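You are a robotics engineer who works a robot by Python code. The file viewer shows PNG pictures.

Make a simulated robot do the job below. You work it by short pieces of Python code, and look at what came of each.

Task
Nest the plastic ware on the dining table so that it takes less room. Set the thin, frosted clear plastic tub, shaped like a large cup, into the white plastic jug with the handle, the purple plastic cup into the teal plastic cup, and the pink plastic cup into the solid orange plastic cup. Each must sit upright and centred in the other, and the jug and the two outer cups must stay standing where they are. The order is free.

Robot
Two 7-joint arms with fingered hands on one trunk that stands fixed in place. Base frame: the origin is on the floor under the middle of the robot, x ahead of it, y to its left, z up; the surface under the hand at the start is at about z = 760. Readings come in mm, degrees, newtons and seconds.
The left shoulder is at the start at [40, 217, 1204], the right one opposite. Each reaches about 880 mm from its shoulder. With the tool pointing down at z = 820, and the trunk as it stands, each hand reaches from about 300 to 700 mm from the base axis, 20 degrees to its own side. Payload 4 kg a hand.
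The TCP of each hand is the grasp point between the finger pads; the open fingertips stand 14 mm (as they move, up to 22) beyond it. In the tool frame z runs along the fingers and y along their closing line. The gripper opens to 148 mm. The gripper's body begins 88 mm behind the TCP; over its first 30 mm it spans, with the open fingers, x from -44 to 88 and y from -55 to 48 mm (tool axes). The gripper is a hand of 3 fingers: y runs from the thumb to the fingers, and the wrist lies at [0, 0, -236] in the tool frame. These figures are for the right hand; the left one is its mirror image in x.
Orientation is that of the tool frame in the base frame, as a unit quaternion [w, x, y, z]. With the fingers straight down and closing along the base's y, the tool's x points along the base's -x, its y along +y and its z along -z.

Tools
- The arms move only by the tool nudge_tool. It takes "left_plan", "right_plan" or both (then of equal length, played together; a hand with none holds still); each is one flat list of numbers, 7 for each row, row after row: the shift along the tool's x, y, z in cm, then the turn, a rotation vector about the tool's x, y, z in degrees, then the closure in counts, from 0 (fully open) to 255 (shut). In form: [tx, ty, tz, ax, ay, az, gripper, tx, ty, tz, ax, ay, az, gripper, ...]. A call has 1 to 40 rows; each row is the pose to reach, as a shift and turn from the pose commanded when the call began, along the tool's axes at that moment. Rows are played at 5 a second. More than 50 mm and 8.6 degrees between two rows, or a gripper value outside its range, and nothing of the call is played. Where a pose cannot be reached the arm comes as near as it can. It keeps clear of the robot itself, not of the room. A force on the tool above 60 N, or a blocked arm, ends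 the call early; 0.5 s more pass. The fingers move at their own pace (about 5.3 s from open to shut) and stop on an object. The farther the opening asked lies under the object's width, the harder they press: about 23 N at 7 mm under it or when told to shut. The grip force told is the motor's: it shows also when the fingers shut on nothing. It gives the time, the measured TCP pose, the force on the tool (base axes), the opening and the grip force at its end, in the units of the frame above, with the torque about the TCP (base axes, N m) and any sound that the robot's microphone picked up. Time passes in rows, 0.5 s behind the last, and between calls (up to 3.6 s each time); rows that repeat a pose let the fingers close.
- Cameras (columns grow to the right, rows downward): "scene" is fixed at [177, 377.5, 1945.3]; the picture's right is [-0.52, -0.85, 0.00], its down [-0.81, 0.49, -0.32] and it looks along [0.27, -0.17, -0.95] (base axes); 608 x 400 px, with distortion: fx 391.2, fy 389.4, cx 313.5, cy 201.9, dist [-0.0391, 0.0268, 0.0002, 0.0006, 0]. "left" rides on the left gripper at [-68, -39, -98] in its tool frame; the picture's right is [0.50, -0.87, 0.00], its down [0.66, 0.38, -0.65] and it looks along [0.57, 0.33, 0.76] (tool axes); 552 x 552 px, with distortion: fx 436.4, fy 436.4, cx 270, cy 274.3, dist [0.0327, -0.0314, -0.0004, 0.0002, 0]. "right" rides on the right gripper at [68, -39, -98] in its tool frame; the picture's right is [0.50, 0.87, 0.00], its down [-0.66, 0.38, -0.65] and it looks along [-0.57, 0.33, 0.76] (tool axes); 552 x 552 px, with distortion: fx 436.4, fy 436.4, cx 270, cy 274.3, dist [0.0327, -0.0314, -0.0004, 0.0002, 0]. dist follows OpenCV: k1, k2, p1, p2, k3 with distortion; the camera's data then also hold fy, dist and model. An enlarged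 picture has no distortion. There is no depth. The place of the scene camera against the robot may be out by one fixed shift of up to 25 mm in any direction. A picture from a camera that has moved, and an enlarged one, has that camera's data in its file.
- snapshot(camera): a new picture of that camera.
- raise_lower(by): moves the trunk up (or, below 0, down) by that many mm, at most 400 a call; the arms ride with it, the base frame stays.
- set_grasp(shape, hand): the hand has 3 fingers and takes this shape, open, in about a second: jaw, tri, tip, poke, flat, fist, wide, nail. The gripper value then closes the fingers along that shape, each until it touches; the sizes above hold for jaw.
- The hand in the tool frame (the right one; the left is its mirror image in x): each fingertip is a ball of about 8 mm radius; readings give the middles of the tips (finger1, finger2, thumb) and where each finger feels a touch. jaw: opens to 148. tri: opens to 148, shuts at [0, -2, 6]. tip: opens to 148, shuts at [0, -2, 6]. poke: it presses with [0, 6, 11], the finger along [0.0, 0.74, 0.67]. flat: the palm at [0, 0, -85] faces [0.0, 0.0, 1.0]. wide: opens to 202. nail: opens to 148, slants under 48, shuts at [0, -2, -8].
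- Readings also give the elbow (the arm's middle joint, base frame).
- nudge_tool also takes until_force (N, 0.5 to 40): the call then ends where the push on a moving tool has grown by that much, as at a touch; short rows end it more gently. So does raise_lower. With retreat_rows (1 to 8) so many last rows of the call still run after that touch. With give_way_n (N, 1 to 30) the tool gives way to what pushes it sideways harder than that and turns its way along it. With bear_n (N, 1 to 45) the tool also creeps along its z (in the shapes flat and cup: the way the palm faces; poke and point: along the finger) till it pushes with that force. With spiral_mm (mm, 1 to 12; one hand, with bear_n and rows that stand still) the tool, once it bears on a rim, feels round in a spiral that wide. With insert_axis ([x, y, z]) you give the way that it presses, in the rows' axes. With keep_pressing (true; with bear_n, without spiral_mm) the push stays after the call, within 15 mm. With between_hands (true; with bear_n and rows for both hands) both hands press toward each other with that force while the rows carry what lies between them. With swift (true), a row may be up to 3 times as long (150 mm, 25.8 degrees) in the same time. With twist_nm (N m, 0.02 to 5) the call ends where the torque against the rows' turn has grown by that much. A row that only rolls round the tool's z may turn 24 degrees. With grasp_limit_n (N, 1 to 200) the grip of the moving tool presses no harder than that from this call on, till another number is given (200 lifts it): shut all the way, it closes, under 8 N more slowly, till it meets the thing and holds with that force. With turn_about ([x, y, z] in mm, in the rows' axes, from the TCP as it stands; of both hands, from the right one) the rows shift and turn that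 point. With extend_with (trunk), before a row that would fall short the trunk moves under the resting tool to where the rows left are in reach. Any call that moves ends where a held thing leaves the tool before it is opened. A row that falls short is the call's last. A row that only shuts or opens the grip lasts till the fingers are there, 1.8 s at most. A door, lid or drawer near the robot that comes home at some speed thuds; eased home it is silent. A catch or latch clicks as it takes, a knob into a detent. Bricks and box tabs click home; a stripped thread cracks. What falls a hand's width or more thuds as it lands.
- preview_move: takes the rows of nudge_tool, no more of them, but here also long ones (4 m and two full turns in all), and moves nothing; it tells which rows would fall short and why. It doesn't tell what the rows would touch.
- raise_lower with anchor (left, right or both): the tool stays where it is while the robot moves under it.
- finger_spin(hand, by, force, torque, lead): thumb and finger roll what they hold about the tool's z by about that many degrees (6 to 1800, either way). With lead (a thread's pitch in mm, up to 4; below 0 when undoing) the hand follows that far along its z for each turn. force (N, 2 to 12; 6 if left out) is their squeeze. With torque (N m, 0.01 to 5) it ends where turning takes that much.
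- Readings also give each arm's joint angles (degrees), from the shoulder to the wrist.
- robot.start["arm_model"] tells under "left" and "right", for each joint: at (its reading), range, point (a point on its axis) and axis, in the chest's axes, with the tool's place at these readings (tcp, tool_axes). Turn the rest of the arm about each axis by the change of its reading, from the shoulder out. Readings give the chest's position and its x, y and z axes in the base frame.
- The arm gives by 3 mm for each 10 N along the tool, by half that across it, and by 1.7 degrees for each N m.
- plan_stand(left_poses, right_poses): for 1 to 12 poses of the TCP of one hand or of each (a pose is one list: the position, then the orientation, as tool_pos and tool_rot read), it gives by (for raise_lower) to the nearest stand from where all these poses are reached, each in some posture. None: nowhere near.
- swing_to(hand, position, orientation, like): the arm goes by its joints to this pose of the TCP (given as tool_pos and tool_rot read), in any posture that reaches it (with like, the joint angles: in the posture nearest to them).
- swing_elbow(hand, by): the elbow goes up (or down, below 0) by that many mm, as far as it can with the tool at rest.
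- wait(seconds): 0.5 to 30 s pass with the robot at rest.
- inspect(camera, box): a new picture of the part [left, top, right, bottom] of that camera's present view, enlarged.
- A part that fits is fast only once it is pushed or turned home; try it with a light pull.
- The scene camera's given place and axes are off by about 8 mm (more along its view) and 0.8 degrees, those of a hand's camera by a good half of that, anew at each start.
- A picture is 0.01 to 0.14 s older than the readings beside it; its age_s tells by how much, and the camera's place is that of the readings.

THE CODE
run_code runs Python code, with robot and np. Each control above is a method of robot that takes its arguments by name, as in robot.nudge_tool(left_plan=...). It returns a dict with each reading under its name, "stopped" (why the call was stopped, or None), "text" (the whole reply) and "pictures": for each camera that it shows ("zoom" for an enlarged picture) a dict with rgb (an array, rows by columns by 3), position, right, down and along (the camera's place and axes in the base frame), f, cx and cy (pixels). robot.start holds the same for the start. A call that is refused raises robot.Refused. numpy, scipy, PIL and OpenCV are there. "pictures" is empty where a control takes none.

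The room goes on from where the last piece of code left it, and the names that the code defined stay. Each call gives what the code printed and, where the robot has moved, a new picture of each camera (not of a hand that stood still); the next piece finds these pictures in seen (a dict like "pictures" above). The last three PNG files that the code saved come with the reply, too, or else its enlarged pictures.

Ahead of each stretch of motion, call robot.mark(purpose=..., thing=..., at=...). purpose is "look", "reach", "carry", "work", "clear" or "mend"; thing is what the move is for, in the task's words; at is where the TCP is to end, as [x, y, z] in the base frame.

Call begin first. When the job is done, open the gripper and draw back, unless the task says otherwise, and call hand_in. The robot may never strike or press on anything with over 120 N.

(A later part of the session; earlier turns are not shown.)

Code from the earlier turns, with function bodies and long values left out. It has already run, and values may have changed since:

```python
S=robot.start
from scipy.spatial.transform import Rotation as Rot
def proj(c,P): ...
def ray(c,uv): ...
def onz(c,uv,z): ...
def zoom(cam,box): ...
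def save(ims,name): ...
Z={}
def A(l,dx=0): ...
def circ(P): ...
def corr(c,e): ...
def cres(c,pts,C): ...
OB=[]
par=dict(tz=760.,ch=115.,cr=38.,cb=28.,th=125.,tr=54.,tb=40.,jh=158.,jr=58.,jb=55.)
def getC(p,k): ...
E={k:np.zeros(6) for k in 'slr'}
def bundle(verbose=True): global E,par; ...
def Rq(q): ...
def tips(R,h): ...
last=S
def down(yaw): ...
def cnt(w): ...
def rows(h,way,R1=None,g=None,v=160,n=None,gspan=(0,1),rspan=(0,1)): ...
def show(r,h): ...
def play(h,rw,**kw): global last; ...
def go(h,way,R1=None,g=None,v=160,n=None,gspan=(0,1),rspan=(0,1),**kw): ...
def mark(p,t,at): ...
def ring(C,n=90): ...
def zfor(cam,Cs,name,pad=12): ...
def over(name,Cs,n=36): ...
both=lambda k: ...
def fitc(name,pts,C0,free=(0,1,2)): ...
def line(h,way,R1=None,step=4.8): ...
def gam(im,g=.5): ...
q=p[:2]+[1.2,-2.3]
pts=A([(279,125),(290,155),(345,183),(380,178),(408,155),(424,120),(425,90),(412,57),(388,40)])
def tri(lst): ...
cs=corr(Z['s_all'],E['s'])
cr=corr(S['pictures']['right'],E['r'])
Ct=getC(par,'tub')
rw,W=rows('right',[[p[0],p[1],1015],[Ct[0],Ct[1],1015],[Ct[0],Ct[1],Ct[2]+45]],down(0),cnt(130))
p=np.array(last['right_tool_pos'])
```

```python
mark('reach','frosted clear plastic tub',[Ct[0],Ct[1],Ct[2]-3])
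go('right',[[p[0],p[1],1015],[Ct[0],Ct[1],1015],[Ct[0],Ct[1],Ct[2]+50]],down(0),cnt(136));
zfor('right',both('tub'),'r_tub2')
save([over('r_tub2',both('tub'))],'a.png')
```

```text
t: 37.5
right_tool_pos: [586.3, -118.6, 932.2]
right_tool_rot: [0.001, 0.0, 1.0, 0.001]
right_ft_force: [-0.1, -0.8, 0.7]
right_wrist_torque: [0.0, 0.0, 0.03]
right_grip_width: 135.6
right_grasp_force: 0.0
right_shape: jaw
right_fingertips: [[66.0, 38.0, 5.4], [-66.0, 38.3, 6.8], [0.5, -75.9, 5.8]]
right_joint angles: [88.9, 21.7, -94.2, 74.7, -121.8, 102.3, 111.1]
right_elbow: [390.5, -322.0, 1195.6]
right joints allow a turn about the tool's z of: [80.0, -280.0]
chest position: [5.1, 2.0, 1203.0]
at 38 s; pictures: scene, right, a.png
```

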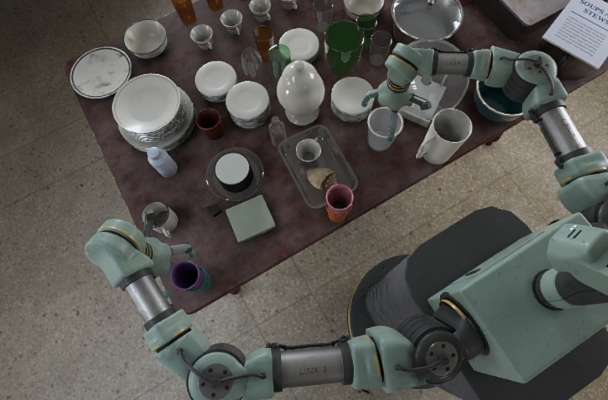

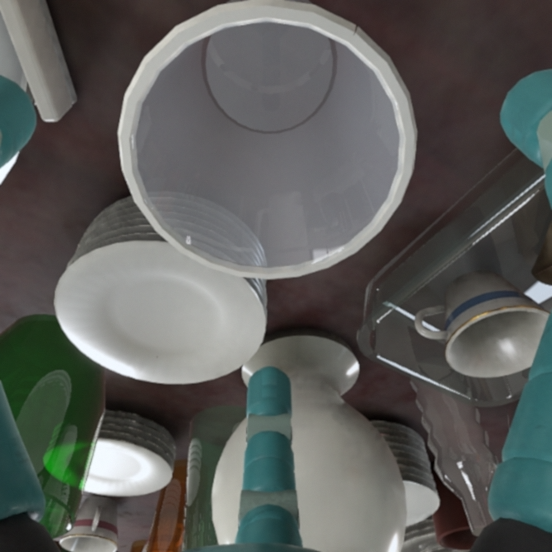

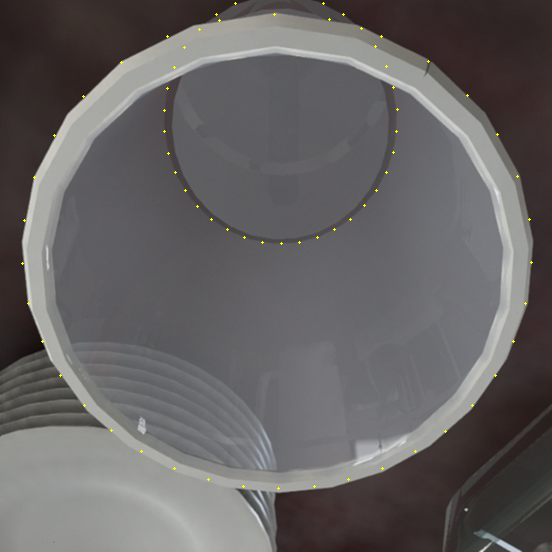

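```python
tp=A([(23,245),(35,180),(67,114),(122,62),(195,27),(275,14),(355,27),(430,61),(485,114),(520,178),(533,245),(526,310),(503,365),(465,418),(410,461),(350,485),(280,492),(210,484),(150,460),(95,418),(53,363),(30,305)])
OB.append(('r','r_tub2','tub',tp));bundle()
Ct=fitc('r_tub2',tp,getC(par,'tub'));Ct=getC(par,'tub')
zfor('scene',both('jug'),'s_jug2',5);save([over('s_jug2',both('jug'))],'a.png')
go('right',[[Ct[0],Ct[1],Ct[2]+25],[Ct[0],Ct[1],Ct[2]-3]],down(0),cnt(128),v=70)
if not last['stopped']:
    play('right',[[0,0,0,0,0,0,cnt(85)]]*3,grasp_limit_n=6)
```

```text
cost 102.4824104930232 335
{'tz': (760.1, 1.2), 'ch': (110.2, 0.9), 'cr': (37.9, 0.1), 'cb': (27.8, 0.2), 'th': (124.2, 0.9), 'tr': (55.1, 0.1), 'tb': (40.2, 0.3), 'jh': (169.9, 3.4), 'jr': (56.8, 0.3), 'jb': (50.0, 1.7), 'tubx': (586.8, 0.7), 'tuby': (-118.3, 0.5), 'jugx': (459.2, 1.3), 'jugy': (-259.6, 2.3), 'pinkx': (440.3, 0.6), 'pinky': (-9.0, 0.5), 'purx': (450.1, 0.6), 'pury': (270.3, 0.5), 'tealx': (468.0, 0.6), 'tealy': (600.5, 0.5), 'orx': (440.3, 0.6), 'ory': (140.2, 0.5)}
s [6.49, -3.02, -0.19, -0.55, -0.8, -0.37]
l [1.93, -2.03, 4.19, -0.23, -0.0, 0.24]
r [2.65, 0.78, -3.96, -0.42, -0.28, 0.02]
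r_tub2 [ 586.7 -118.3  884.5   55.1] rms 1.76
t: 38.8
right_tool_pos: [587.9, -117.6, 881.0]
right_tool_rot: [0.001, 0.0, 1.0, 0.001]
right_ft_force: [-0.4, 0.2, -0.4]
right_wrist_torque: [-0.01, 0.01, -0.01]
right_grip_width: 126.9
right_grasp_force: 0.1
right_shape: jaw
right_fingertips: [[61.0, 36.5, 5.5], [-60.9, 35.1, 6.1], [0.5, -71.3, 5.6]]
right_joint angles: [83.6, 20.8, -94.5, 72.5, -123.7, 97.6, 112.4]
right_elbow: [394.0, -317.1, 1165.7]
right joints allow a turn about the tool's z of: [80.0, -290.0]
chest position: [5.2, 1.9, 1203.0]
t: 40.4
right_tool_pos: [588.0, -117.6, 880.9]
right_tool_rot: [0.001, 0.0, 1.0, 0.001]
right_ft_force: [-0.3, 0.5, 0.0]
right_mean force: [-0.04, 0.05, -0.13]
right_wrist_torque: [-0.03, 0.01, -0.01]
right_grip_width: 95.6
right_grasp_force: 5.9
right_shape: jaw
right_fingertips: [[48.3, 25.9, 5.4], [-47.9, 26.2, 5.5], [-0.3, -58.3, 5.6]]
right_touch: [[42.8, 23.5, 5.2], [-42.1, 23.0, 4.8], [0.5, -53.2, 0.4]]
right_joint angles: [83.6, 20.9, -94.5, 72.5, -123.7, 97.6, 112.4]
right_elbow: [388.6, -318.6, 1162.4]
right joints allow a turn about the tool's z of: [80.0, -290.0]
chest position: [5.3, 1.9, 1203.0]
at 40 s; pictures: scene, right, a.png
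```

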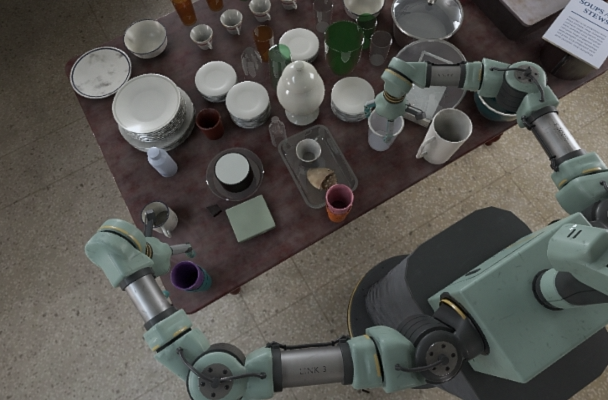

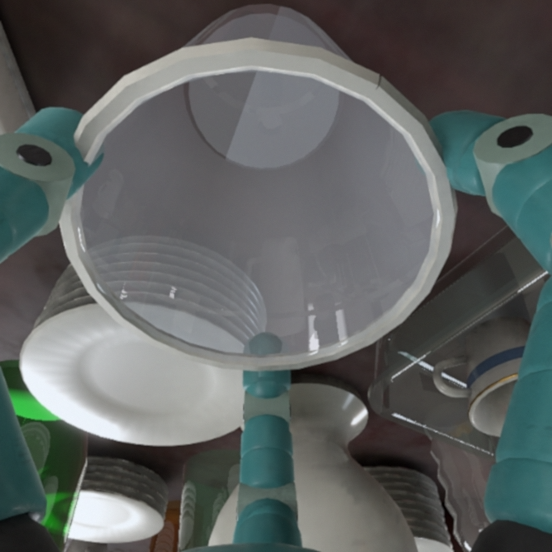

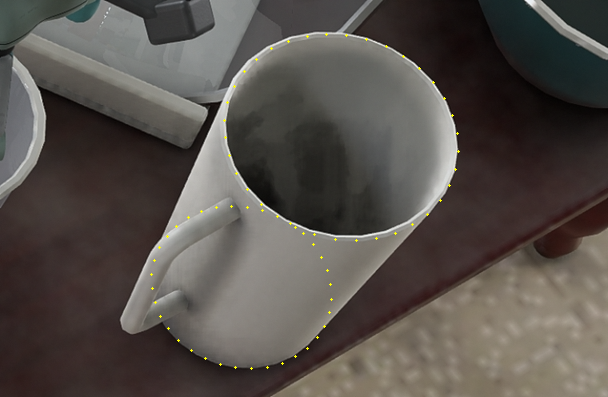

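```python
Cj=getC(par,'jug');p=np.array(last['right_tool_pos']);Z['r_g']=seen['right']
mark('carry','frosted clear plastic tub',[Cj[0],Cj[1],Cj[2]+16])
rw,W=rows('right',[[p[0],p[1],1095],[Cj[0]+12,Cj[1]+12,1098],[Cj[0],Cj[1],1070]],down(0),v=125);print(W)
play('right',rw)
p=np.array(last['right_tool_pos'])
Z['r_j3']=zoom('right',[120,0,420,300]);Z['s_j3']=zoom('scene',[395,70,515,170])
save([over('r_j3',[getC(par,'jug')]),over('s_j3',both('jug'))],'c.png')
```

```text
[[ 588.  -117.6  884.9]
 [ 587.9 -117.7  896.7]
 [ 587.6 -118.1  915.8]
 [ 586.6 -119.1  941.4]
 [ 584.6 -121.4  972.1]
 [ 580.6 -125.9 1006.5]
 [ 573.3 -134.  1042.3]
 [ 560.3 -148.4 1075. ]
 [ 539.5 -171.6 1094.6]
 [ 516.2 -197.5 1096.4]
 [ 495.6 -220.4 1094.2]
 [ 478.7 -238.8 1088.9]
 [ 466.9 -251.6 1081.1]
 [ 460.8 -258.  1073.3]
 [ 459.2 -259.6 1070. ]]
t: 43.8
right_tool_pos: [458.9, -260.4, 1072.8]
right_tool_rot: [-0.001, 0.0, 1.0, -0.003]
right_ft_force: [-0.7, 0.6, -1.1]
right_wrist_torque: [-0.01, 0.01, -0.02]
right_grip_width: 94.9
right_grasp_force: 5.8
right_shape: jaw
right_fingertips: [[47.2, 26.6, 6.2], [-46.9, 25.6, 6.0], [-0.3, -58.3, 5.6]]
right_touch: [[40.5, 24.1, 4.9], [-41.4, 23.5, 5.6], [0.5, -53.2, 2.3]]
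right_joint angles: [107.2, 50.6, -94.1, 108.8, -116.4, 117.2, 109.1]
right_elbow: [285.5, -480.4, 1276.8]
right joints allow a turn about the tool's z of: [90.0, -280.0]
chest position: [5.3, 1.7, 1202.8]
at 44 s; pictures: scene, right, c.png
```

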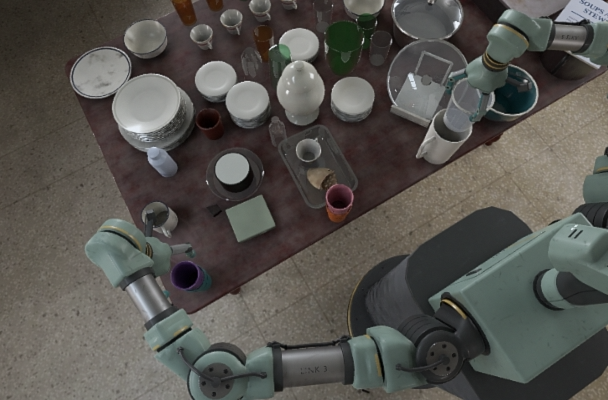

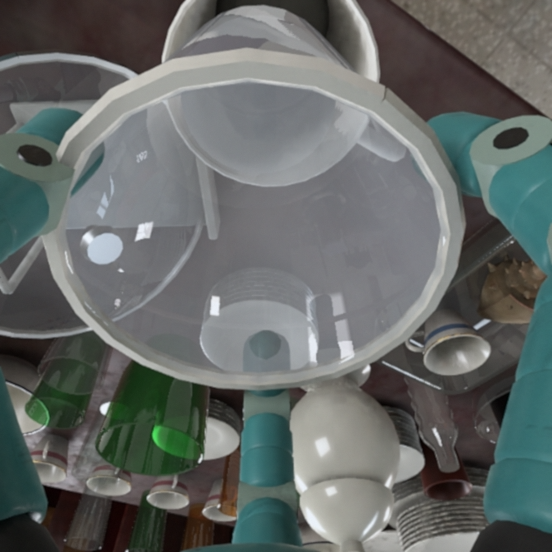

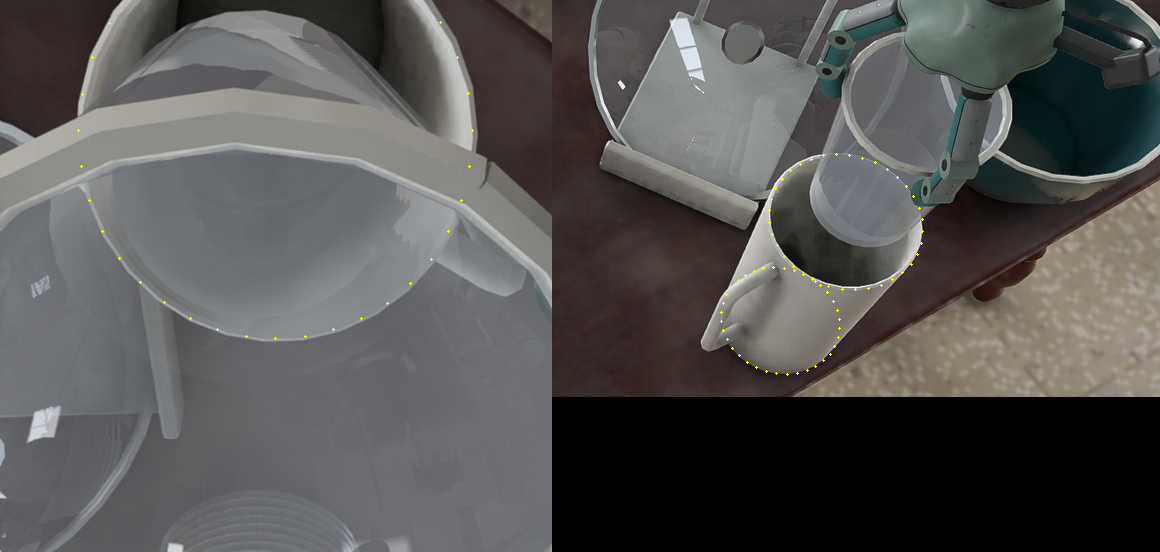

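```python
jp=A([(118,0),(100,30),(87,65),(78,105),(432,0),(455,38),(470,80),(477,125),(475,150),(457,215),(435,258),(405,292),(365,320),(320,337),(275,342),(230,336),(188,318),(152,293),(120,258),(98,220)])
OB.append(('r','r_j3','jug',jp))
OB.append(('s','s_jug2','jug',A([(223,125),(229,88),(250,57),(285,38),(325,32),(370,39),(410,59),(440,90),(457,130),(457,168),(443,201),(415,226),(375,239),(335,240),(295,229),(260,206),(235,172)])))
bundle()
J=fitc('r_j3',jp,getC(par,'jug'),(0,1))
Z['r_p7']=zoom('right',[30,0,480,450]);Z['s_p7']=zoom('scene',[425,70,515,145])
save([Z['r_p7']['rgb']],'a.png');save([Z['s_p7']['rgb']],'b.png')
```

```text
cost 124.9867573548779 372
{'tz': (760.4, 1.2), 'ch': (109.9, 0.9), 'cr': (37.9, 0.1), 'cb': (27.9, 0.2), 'th': (124.2, 0.9), 'tr': (55.0, 0.1), 'tb': (40.1, 0.3), 'jh': (170.4, 1.0), 'jr': (57.5, 0.1), 'jb': (49.8, 0.8), 'tubx': (586.6, 0.7), 'tuby': (-118.5, 0.5), 'jugx': (458.6, 0.7), 'jugy': (-259.6, 0.5), 'pinkx': (440.2, 0.6), 'pinky': (-9.1, 0.5), 'purx': (450.3, 0.6), 'pury': (270.4, 0.5), 'tealx': (468.2, 0.6), 'tealy': (600.6, 0.5), 'orx': (440.2, 0.6), 'ory': (140.1, 0.5)}
s [5.59, -1.47, -0.8, -0.47, -0.75, -0.32]
l [1.78, -2.06, 3.99, -0.23, -0.0, 0.24]
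r [2.63, 0.8, -4.17, -0.42, -0.29, 0.03]
r_j3 [ 458.5 -259.6  930.8   57.5] rms 1.64
at 44 s; pictures: a.png, b.png
```

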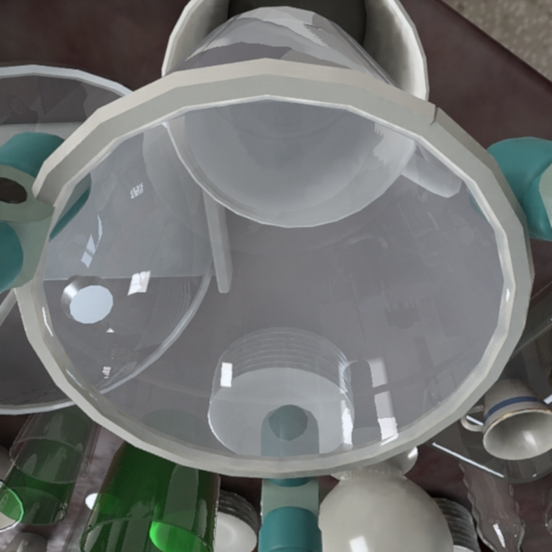

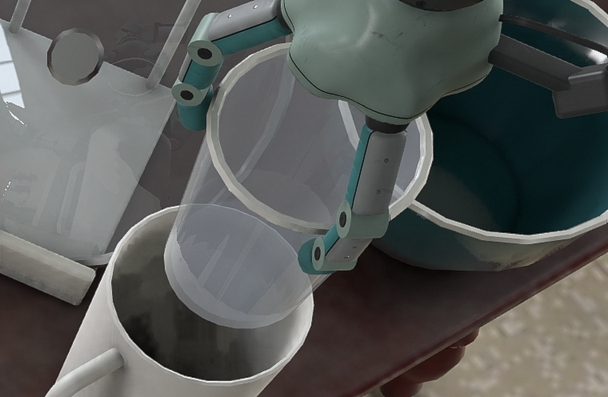

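```python
rp=A([(15,290),(26,336),(50,375),(85,411),(130,441),(180,463),(235,476),(285,478),(335,472),(385,457),(432,434),(475,404),(508,366),(527,320),(533,270),(524,212),(492,155),(437,105),(358,70),(265,58),(175,71),(98,110),(47,163)])
H=fitc('r_p7',rp,[p[0],p[1],p[2]+8,55.0])
bp=A([(180,28),(215,14),(252,10),(290,14),(325,30)])
B=fitc('r_j3',bp,[p[0],p[1],H[2]-124.2,40.1],(0,1))
sb=A([(163,258),(168,281),(185,303),(210,320),(245,328),(278,323),(300,311),(175,222),(200,205),(230,204)])
fitc('s_p7',sb,[p[0],p[1],H[2]-124.2,40.1],(0,1))
sr=A([(206,125),(212,95),(232,66),(262,48),(210,160),(230,195),(262,221),(305,233),(400,215),(425,185),(434,152),(430,118)])
fitc('s_p7',sr,H,(0,1));print(p)
```

```text
r_p7 [ 457.7 -263.5 1082.3   55. ] rms 3.81
r_j3 [ 458.2 -266.1  958.1   40.1] rms 0.72
s_p7 [ 457.9 -265.9  958.1   40.1] rms 0.99
s_p7 [ 457.9 -262.2 1082.3   55. ] rms 0.76
[ 458.9 -260.4 1072.8]
at 44 s; pictures: none, as the robot has not moved
```

```python
q=p[:2]+[0.6,3.4]
R1=Rot.from_euler('x',1.0,degrees=True)*Rq(last['right_tool_rot'])
play('right',line('right',[[*q,1035],[*q,950]],R1),until_force=3.5);print(last['stopped'])
p=np.array(last['right_tool_pos'])
Z['r_p8']=zoom('right',[30,0,480,450]);Z['s_p8']=zoom('scene',[410,85,500,165])
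save([over('r_p8',[getC(par,'jug')]),over('s_p8',both('jug'))],'a.png')
```

```text
t: 49.6
right_tool_pos: [459.1, -255.7, 948.3]
right_tool_rot: [-0.001, 0.0, 1.0, 0.006]
right_ft_force: [0.1, 0.3, 0.2]
right_wrist_torque: [-0.02, 0.03, -0.03]
right_grip_width: 93.7
right_grasp_force: 6.0
right_shape: jaw
right_fingertips: [[46.9, 24.9, 6.1], [-45.8, 26.4, 6.3], [-0.3, -58.3, 5.6]]
right_touch: [[41.8, 22.1, 5.1], [-41.0, 23.7, 4.8], [0.4, -52.9, 0.9]]
right_joint angles: [90.8, 51.8, -94.4, 111.7, -123.0, 103.4, 117.5]
right_elbow: [287.9, -485.5, 1203.0]
right joints allow a turn about the tool's z of: [80.0, -300.0]
chest position: [5.3, 1.7, 1202.8]
None
at 50 s; pictures: scene, right, a.png
```

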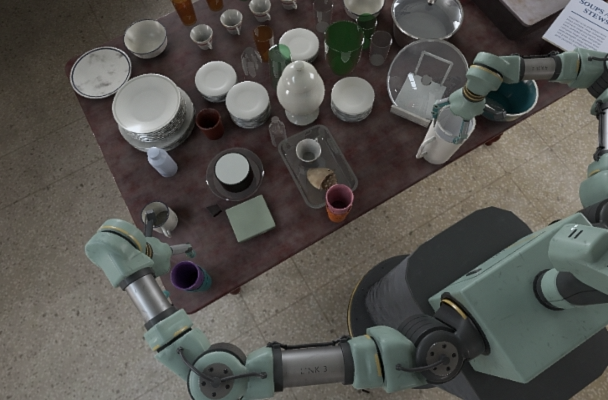

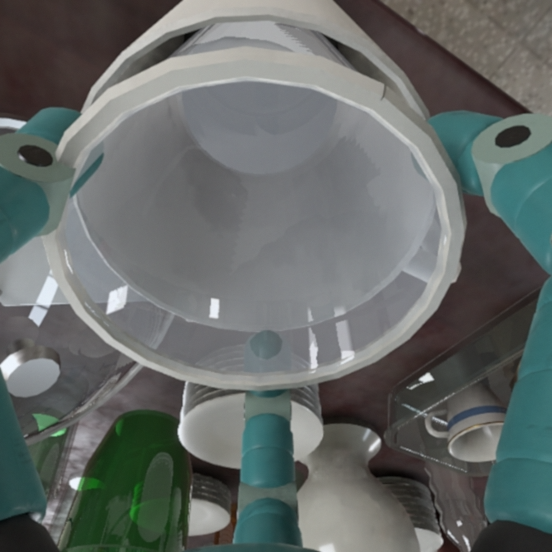

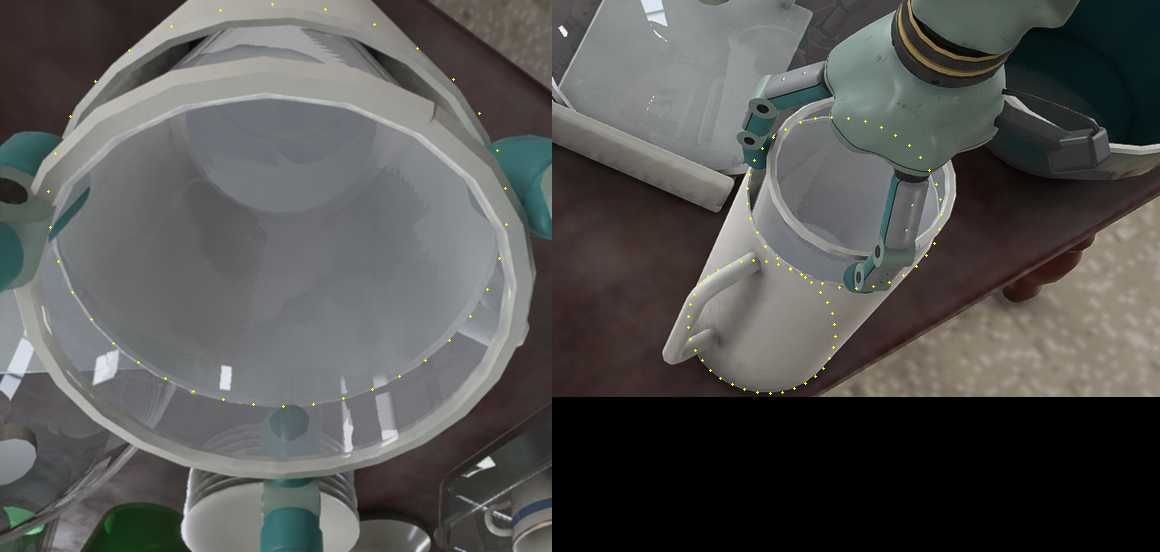

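```python
mark('clear','frosted clear plastic tub',[p[0],p[1],1080])
play('right',[[0,0,0,0,0,0,cnt(w)] for w in (100,104,108,112,130)])
p=np.array(last['right_tool_pos'])
Z['r_p9']=zoom('right',[30,0,480,450]);Z['s_p9']=zoom('scene',[410,85,500,165])
save([over('r_p9',[getC(par,'jug')]),over('s_p9',both('jug'))],'a.png')
```

```text
t: 52.4
right_tool_pos: [458.9, -256.6, 949.1]
right_tool_rot: [-0.001, 0.0, 1.0, 0.006]
right_ft_force: [-0.1, 0.0, -0.7]
right_mean force: [0.05, -0.06, 0.03]
right_wrist_torque: [-0.01, 0.02, -0.01]
right_grip_width: 129.2
right_grasp_force: 0.1
right_shape: jaw
right_fingertips: [[62.5, 36.1, 6.2], [-62.8, 37.3, 6.0], [0.2, -73.4, 5.3]]
right_joint angles: [90.8, 51.7, -94.3, 111.5, -123.0, 103.4, 117.4]
right_elbow: [288.9, -483.8, 1203.6]
right joints allow a turn about the tool's z of: [80.0, -300.0]
chest position: [5.3, 1.8, 1202.8]
at 52 s; pictures: scene, right, a.png
```

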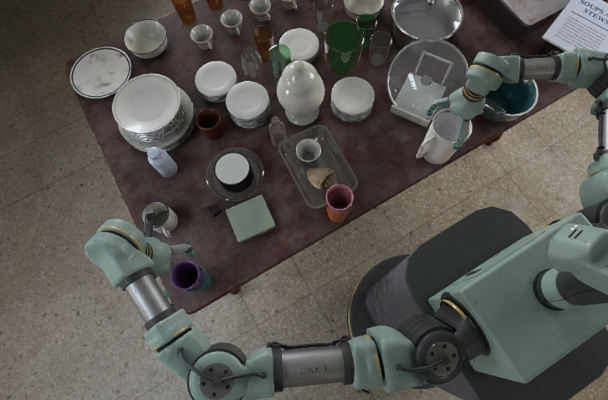

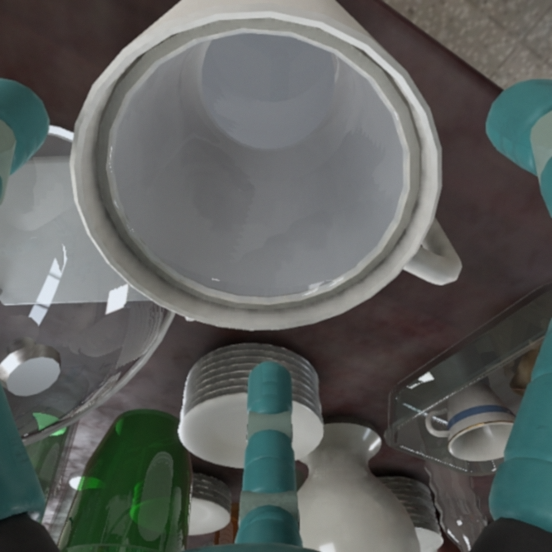

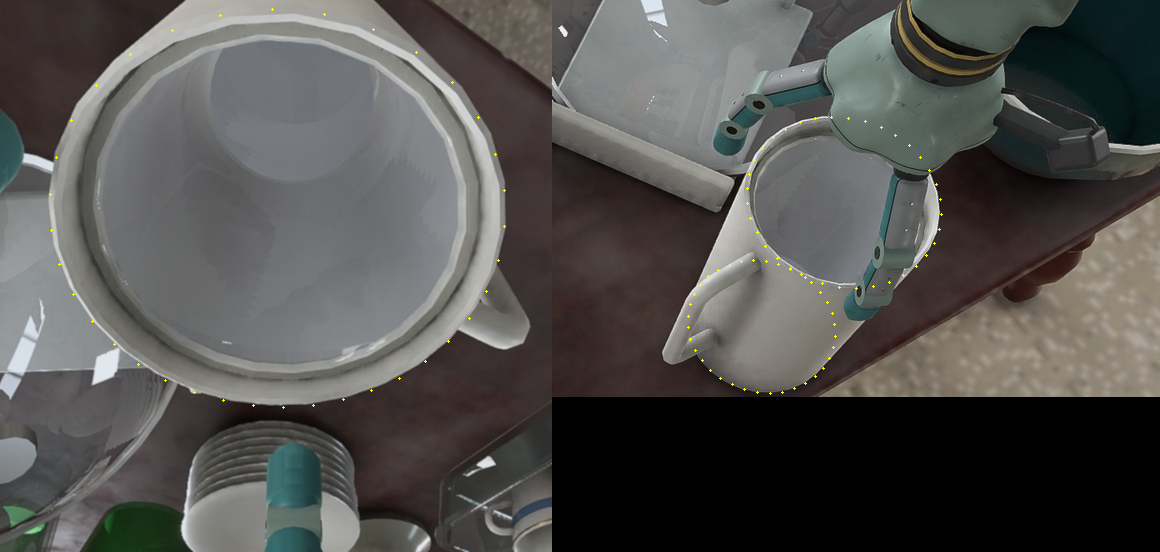

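```python
rp=A([(84,225),(86,170),(103,112),(98,275),(130,320),(175,354),(225,375),(280,383),(335,376),(385,356),(430,322),(462,277),(478,225),(474,165),(452,108)])
H=fitc('r_p9',rp,[458.6,-259.6,920,55.0])
bp=A([(210,85),(214,120),(232,152),(260,173),(293,180),(325,173),(352,155),(372,122),(378,90)])
B=fitc('r_p9',bp,[458.6,-259.6,H[2]-122,39],(0,1,3))
J=fitc('r_p9',A([(50,205),(57,255),(80,305),(115,347),(160,378),(215,398),(275,405),(335,400),(390,381),(440,348),(478,305),(500,255),(506,200),(497,145),(57,150),(80,98)]),getC(par,'jug'))
print('tilt',np.degrees(np.linalg.norm(B[:2]-H[:2])/122))
save([over('r_p9',[H,B])],'a.png')
```

```text
r_p9 [ 460.8 -257.7  918.6   55. ] rms 3.52
r_p9 [ 458.8 -253.8  796.6   37.8] rms 0.55
r_p9 [ 457.8 -259.9  931.1   57.5] rms 1.95
tilt 2.035729919628198
at 52 s; pictures: a.png
```

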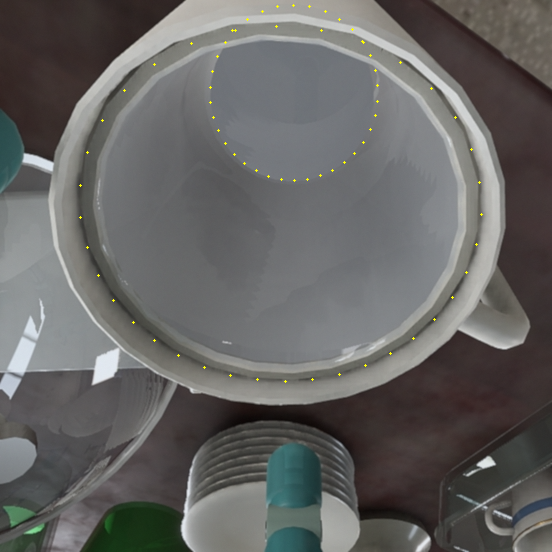

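```python
go('right',[[p[0],p[1],1080]],down(0),0,v=120)
Z['r_p10']=zoom('right',[150,0,390,240]);Z['s_p10']=zoom('scene',[405,100,490,170]);Z['s_o10']=zoom('scene',[310,178,372,228])
save([over('r_p10',[H,B]),over('s_p10',both('jug'))],'a.png')
Co=getC(par,'or')
Z['s_t10']=zoom('scene',[160,250,225,300])
save([over('s_o10',both('or')+[[Co[0],Co[1],927,37.9]]),Z['s_t10']['rgb']],'b.png')
now=robot.snapshot(camera='scene')['pictures']['scene']['rgb'];st=S['pictures']['scene']['rgb']
save([st,now,np.clip(np.abs(now.astype(int)-st)*4,0,255)],'c.png')
```

```text
t: 54.1
right_tool_pos: [459.3, -257.0, 1079.8]
right_tool_rot: [0.002, 0.0, 1.0, 0.0]
right_ft_force: [-0.1, 0.7, -0.4]
right_wrist_torque: [0.02, -0.01, 0.01]
right_grip_width: 147.3
right_grasp_force: 0.0
right_shape: jaw
right_fingertips: [[71.6, 41.4, 6.5], [-70.8, 41.3, 5.8], [0.2, -81.8, 5.8]]
right_joint angles: [107.1, 50.2, -92.3, 108.4, -116.8, 119.0, 108.4]
right_elbow: [285.8, -479.1, 1276.5]
right joints allow a turn about the tool's z of: [90.0, -280.0]
chest position: [5.2, 1.7, 1202.8]
at 54 s; pictures: scene, right, a.png, b.png, c.png
```

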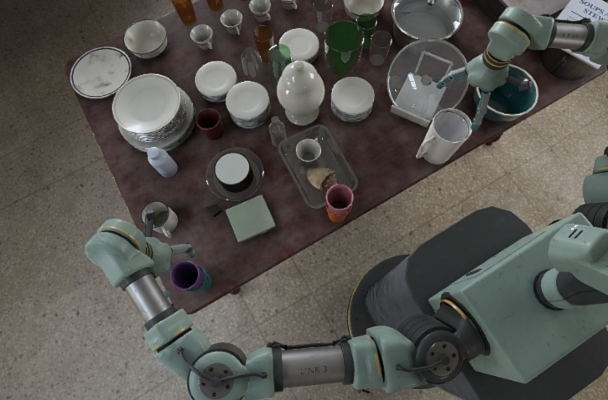

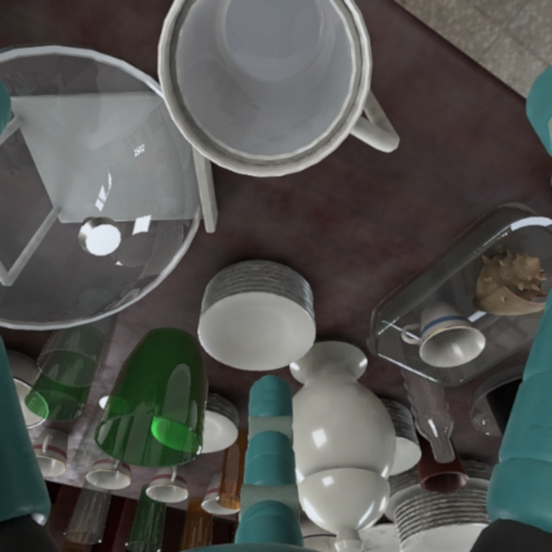

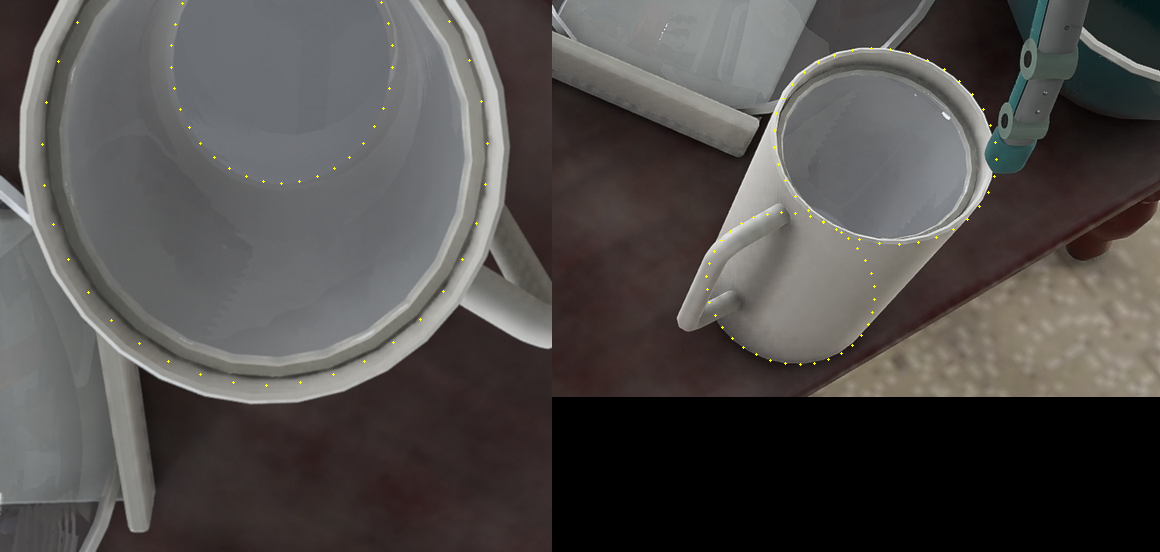

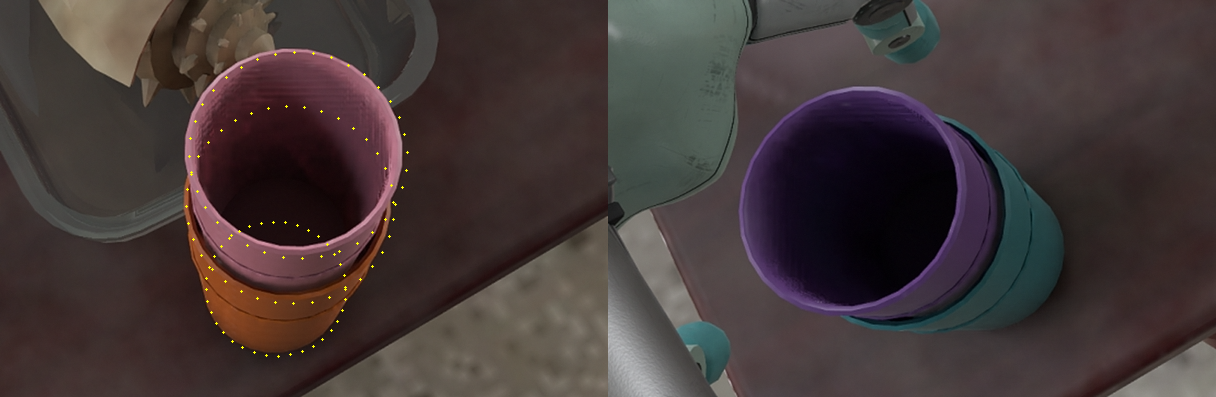

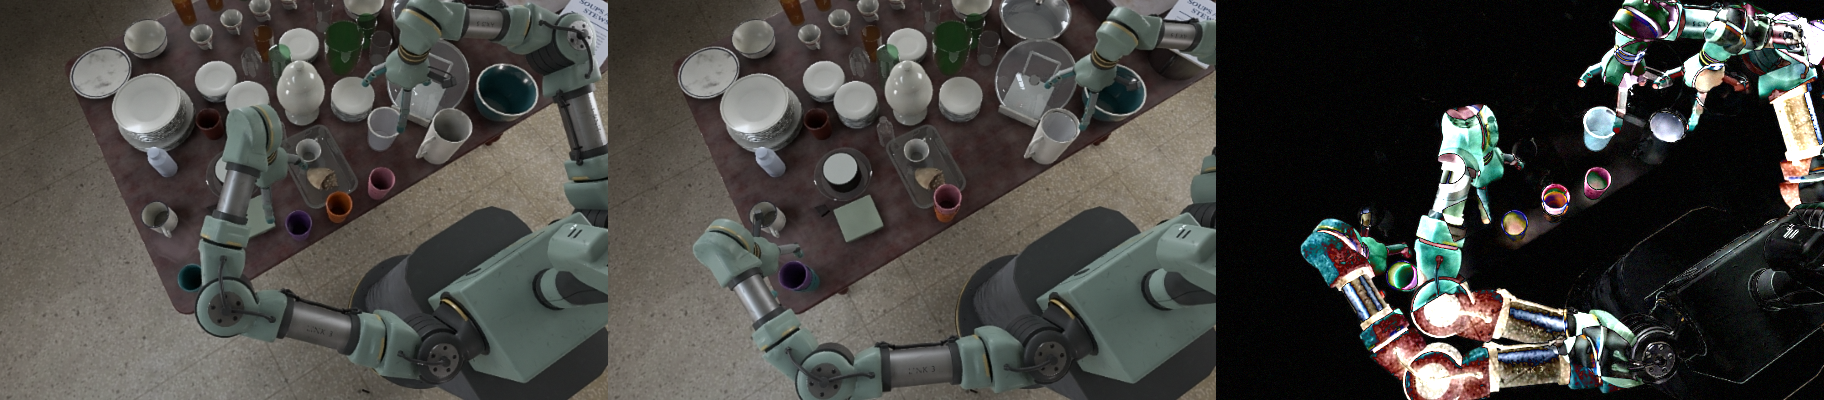

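Request:
hand_in()

```text
Handed in.
```

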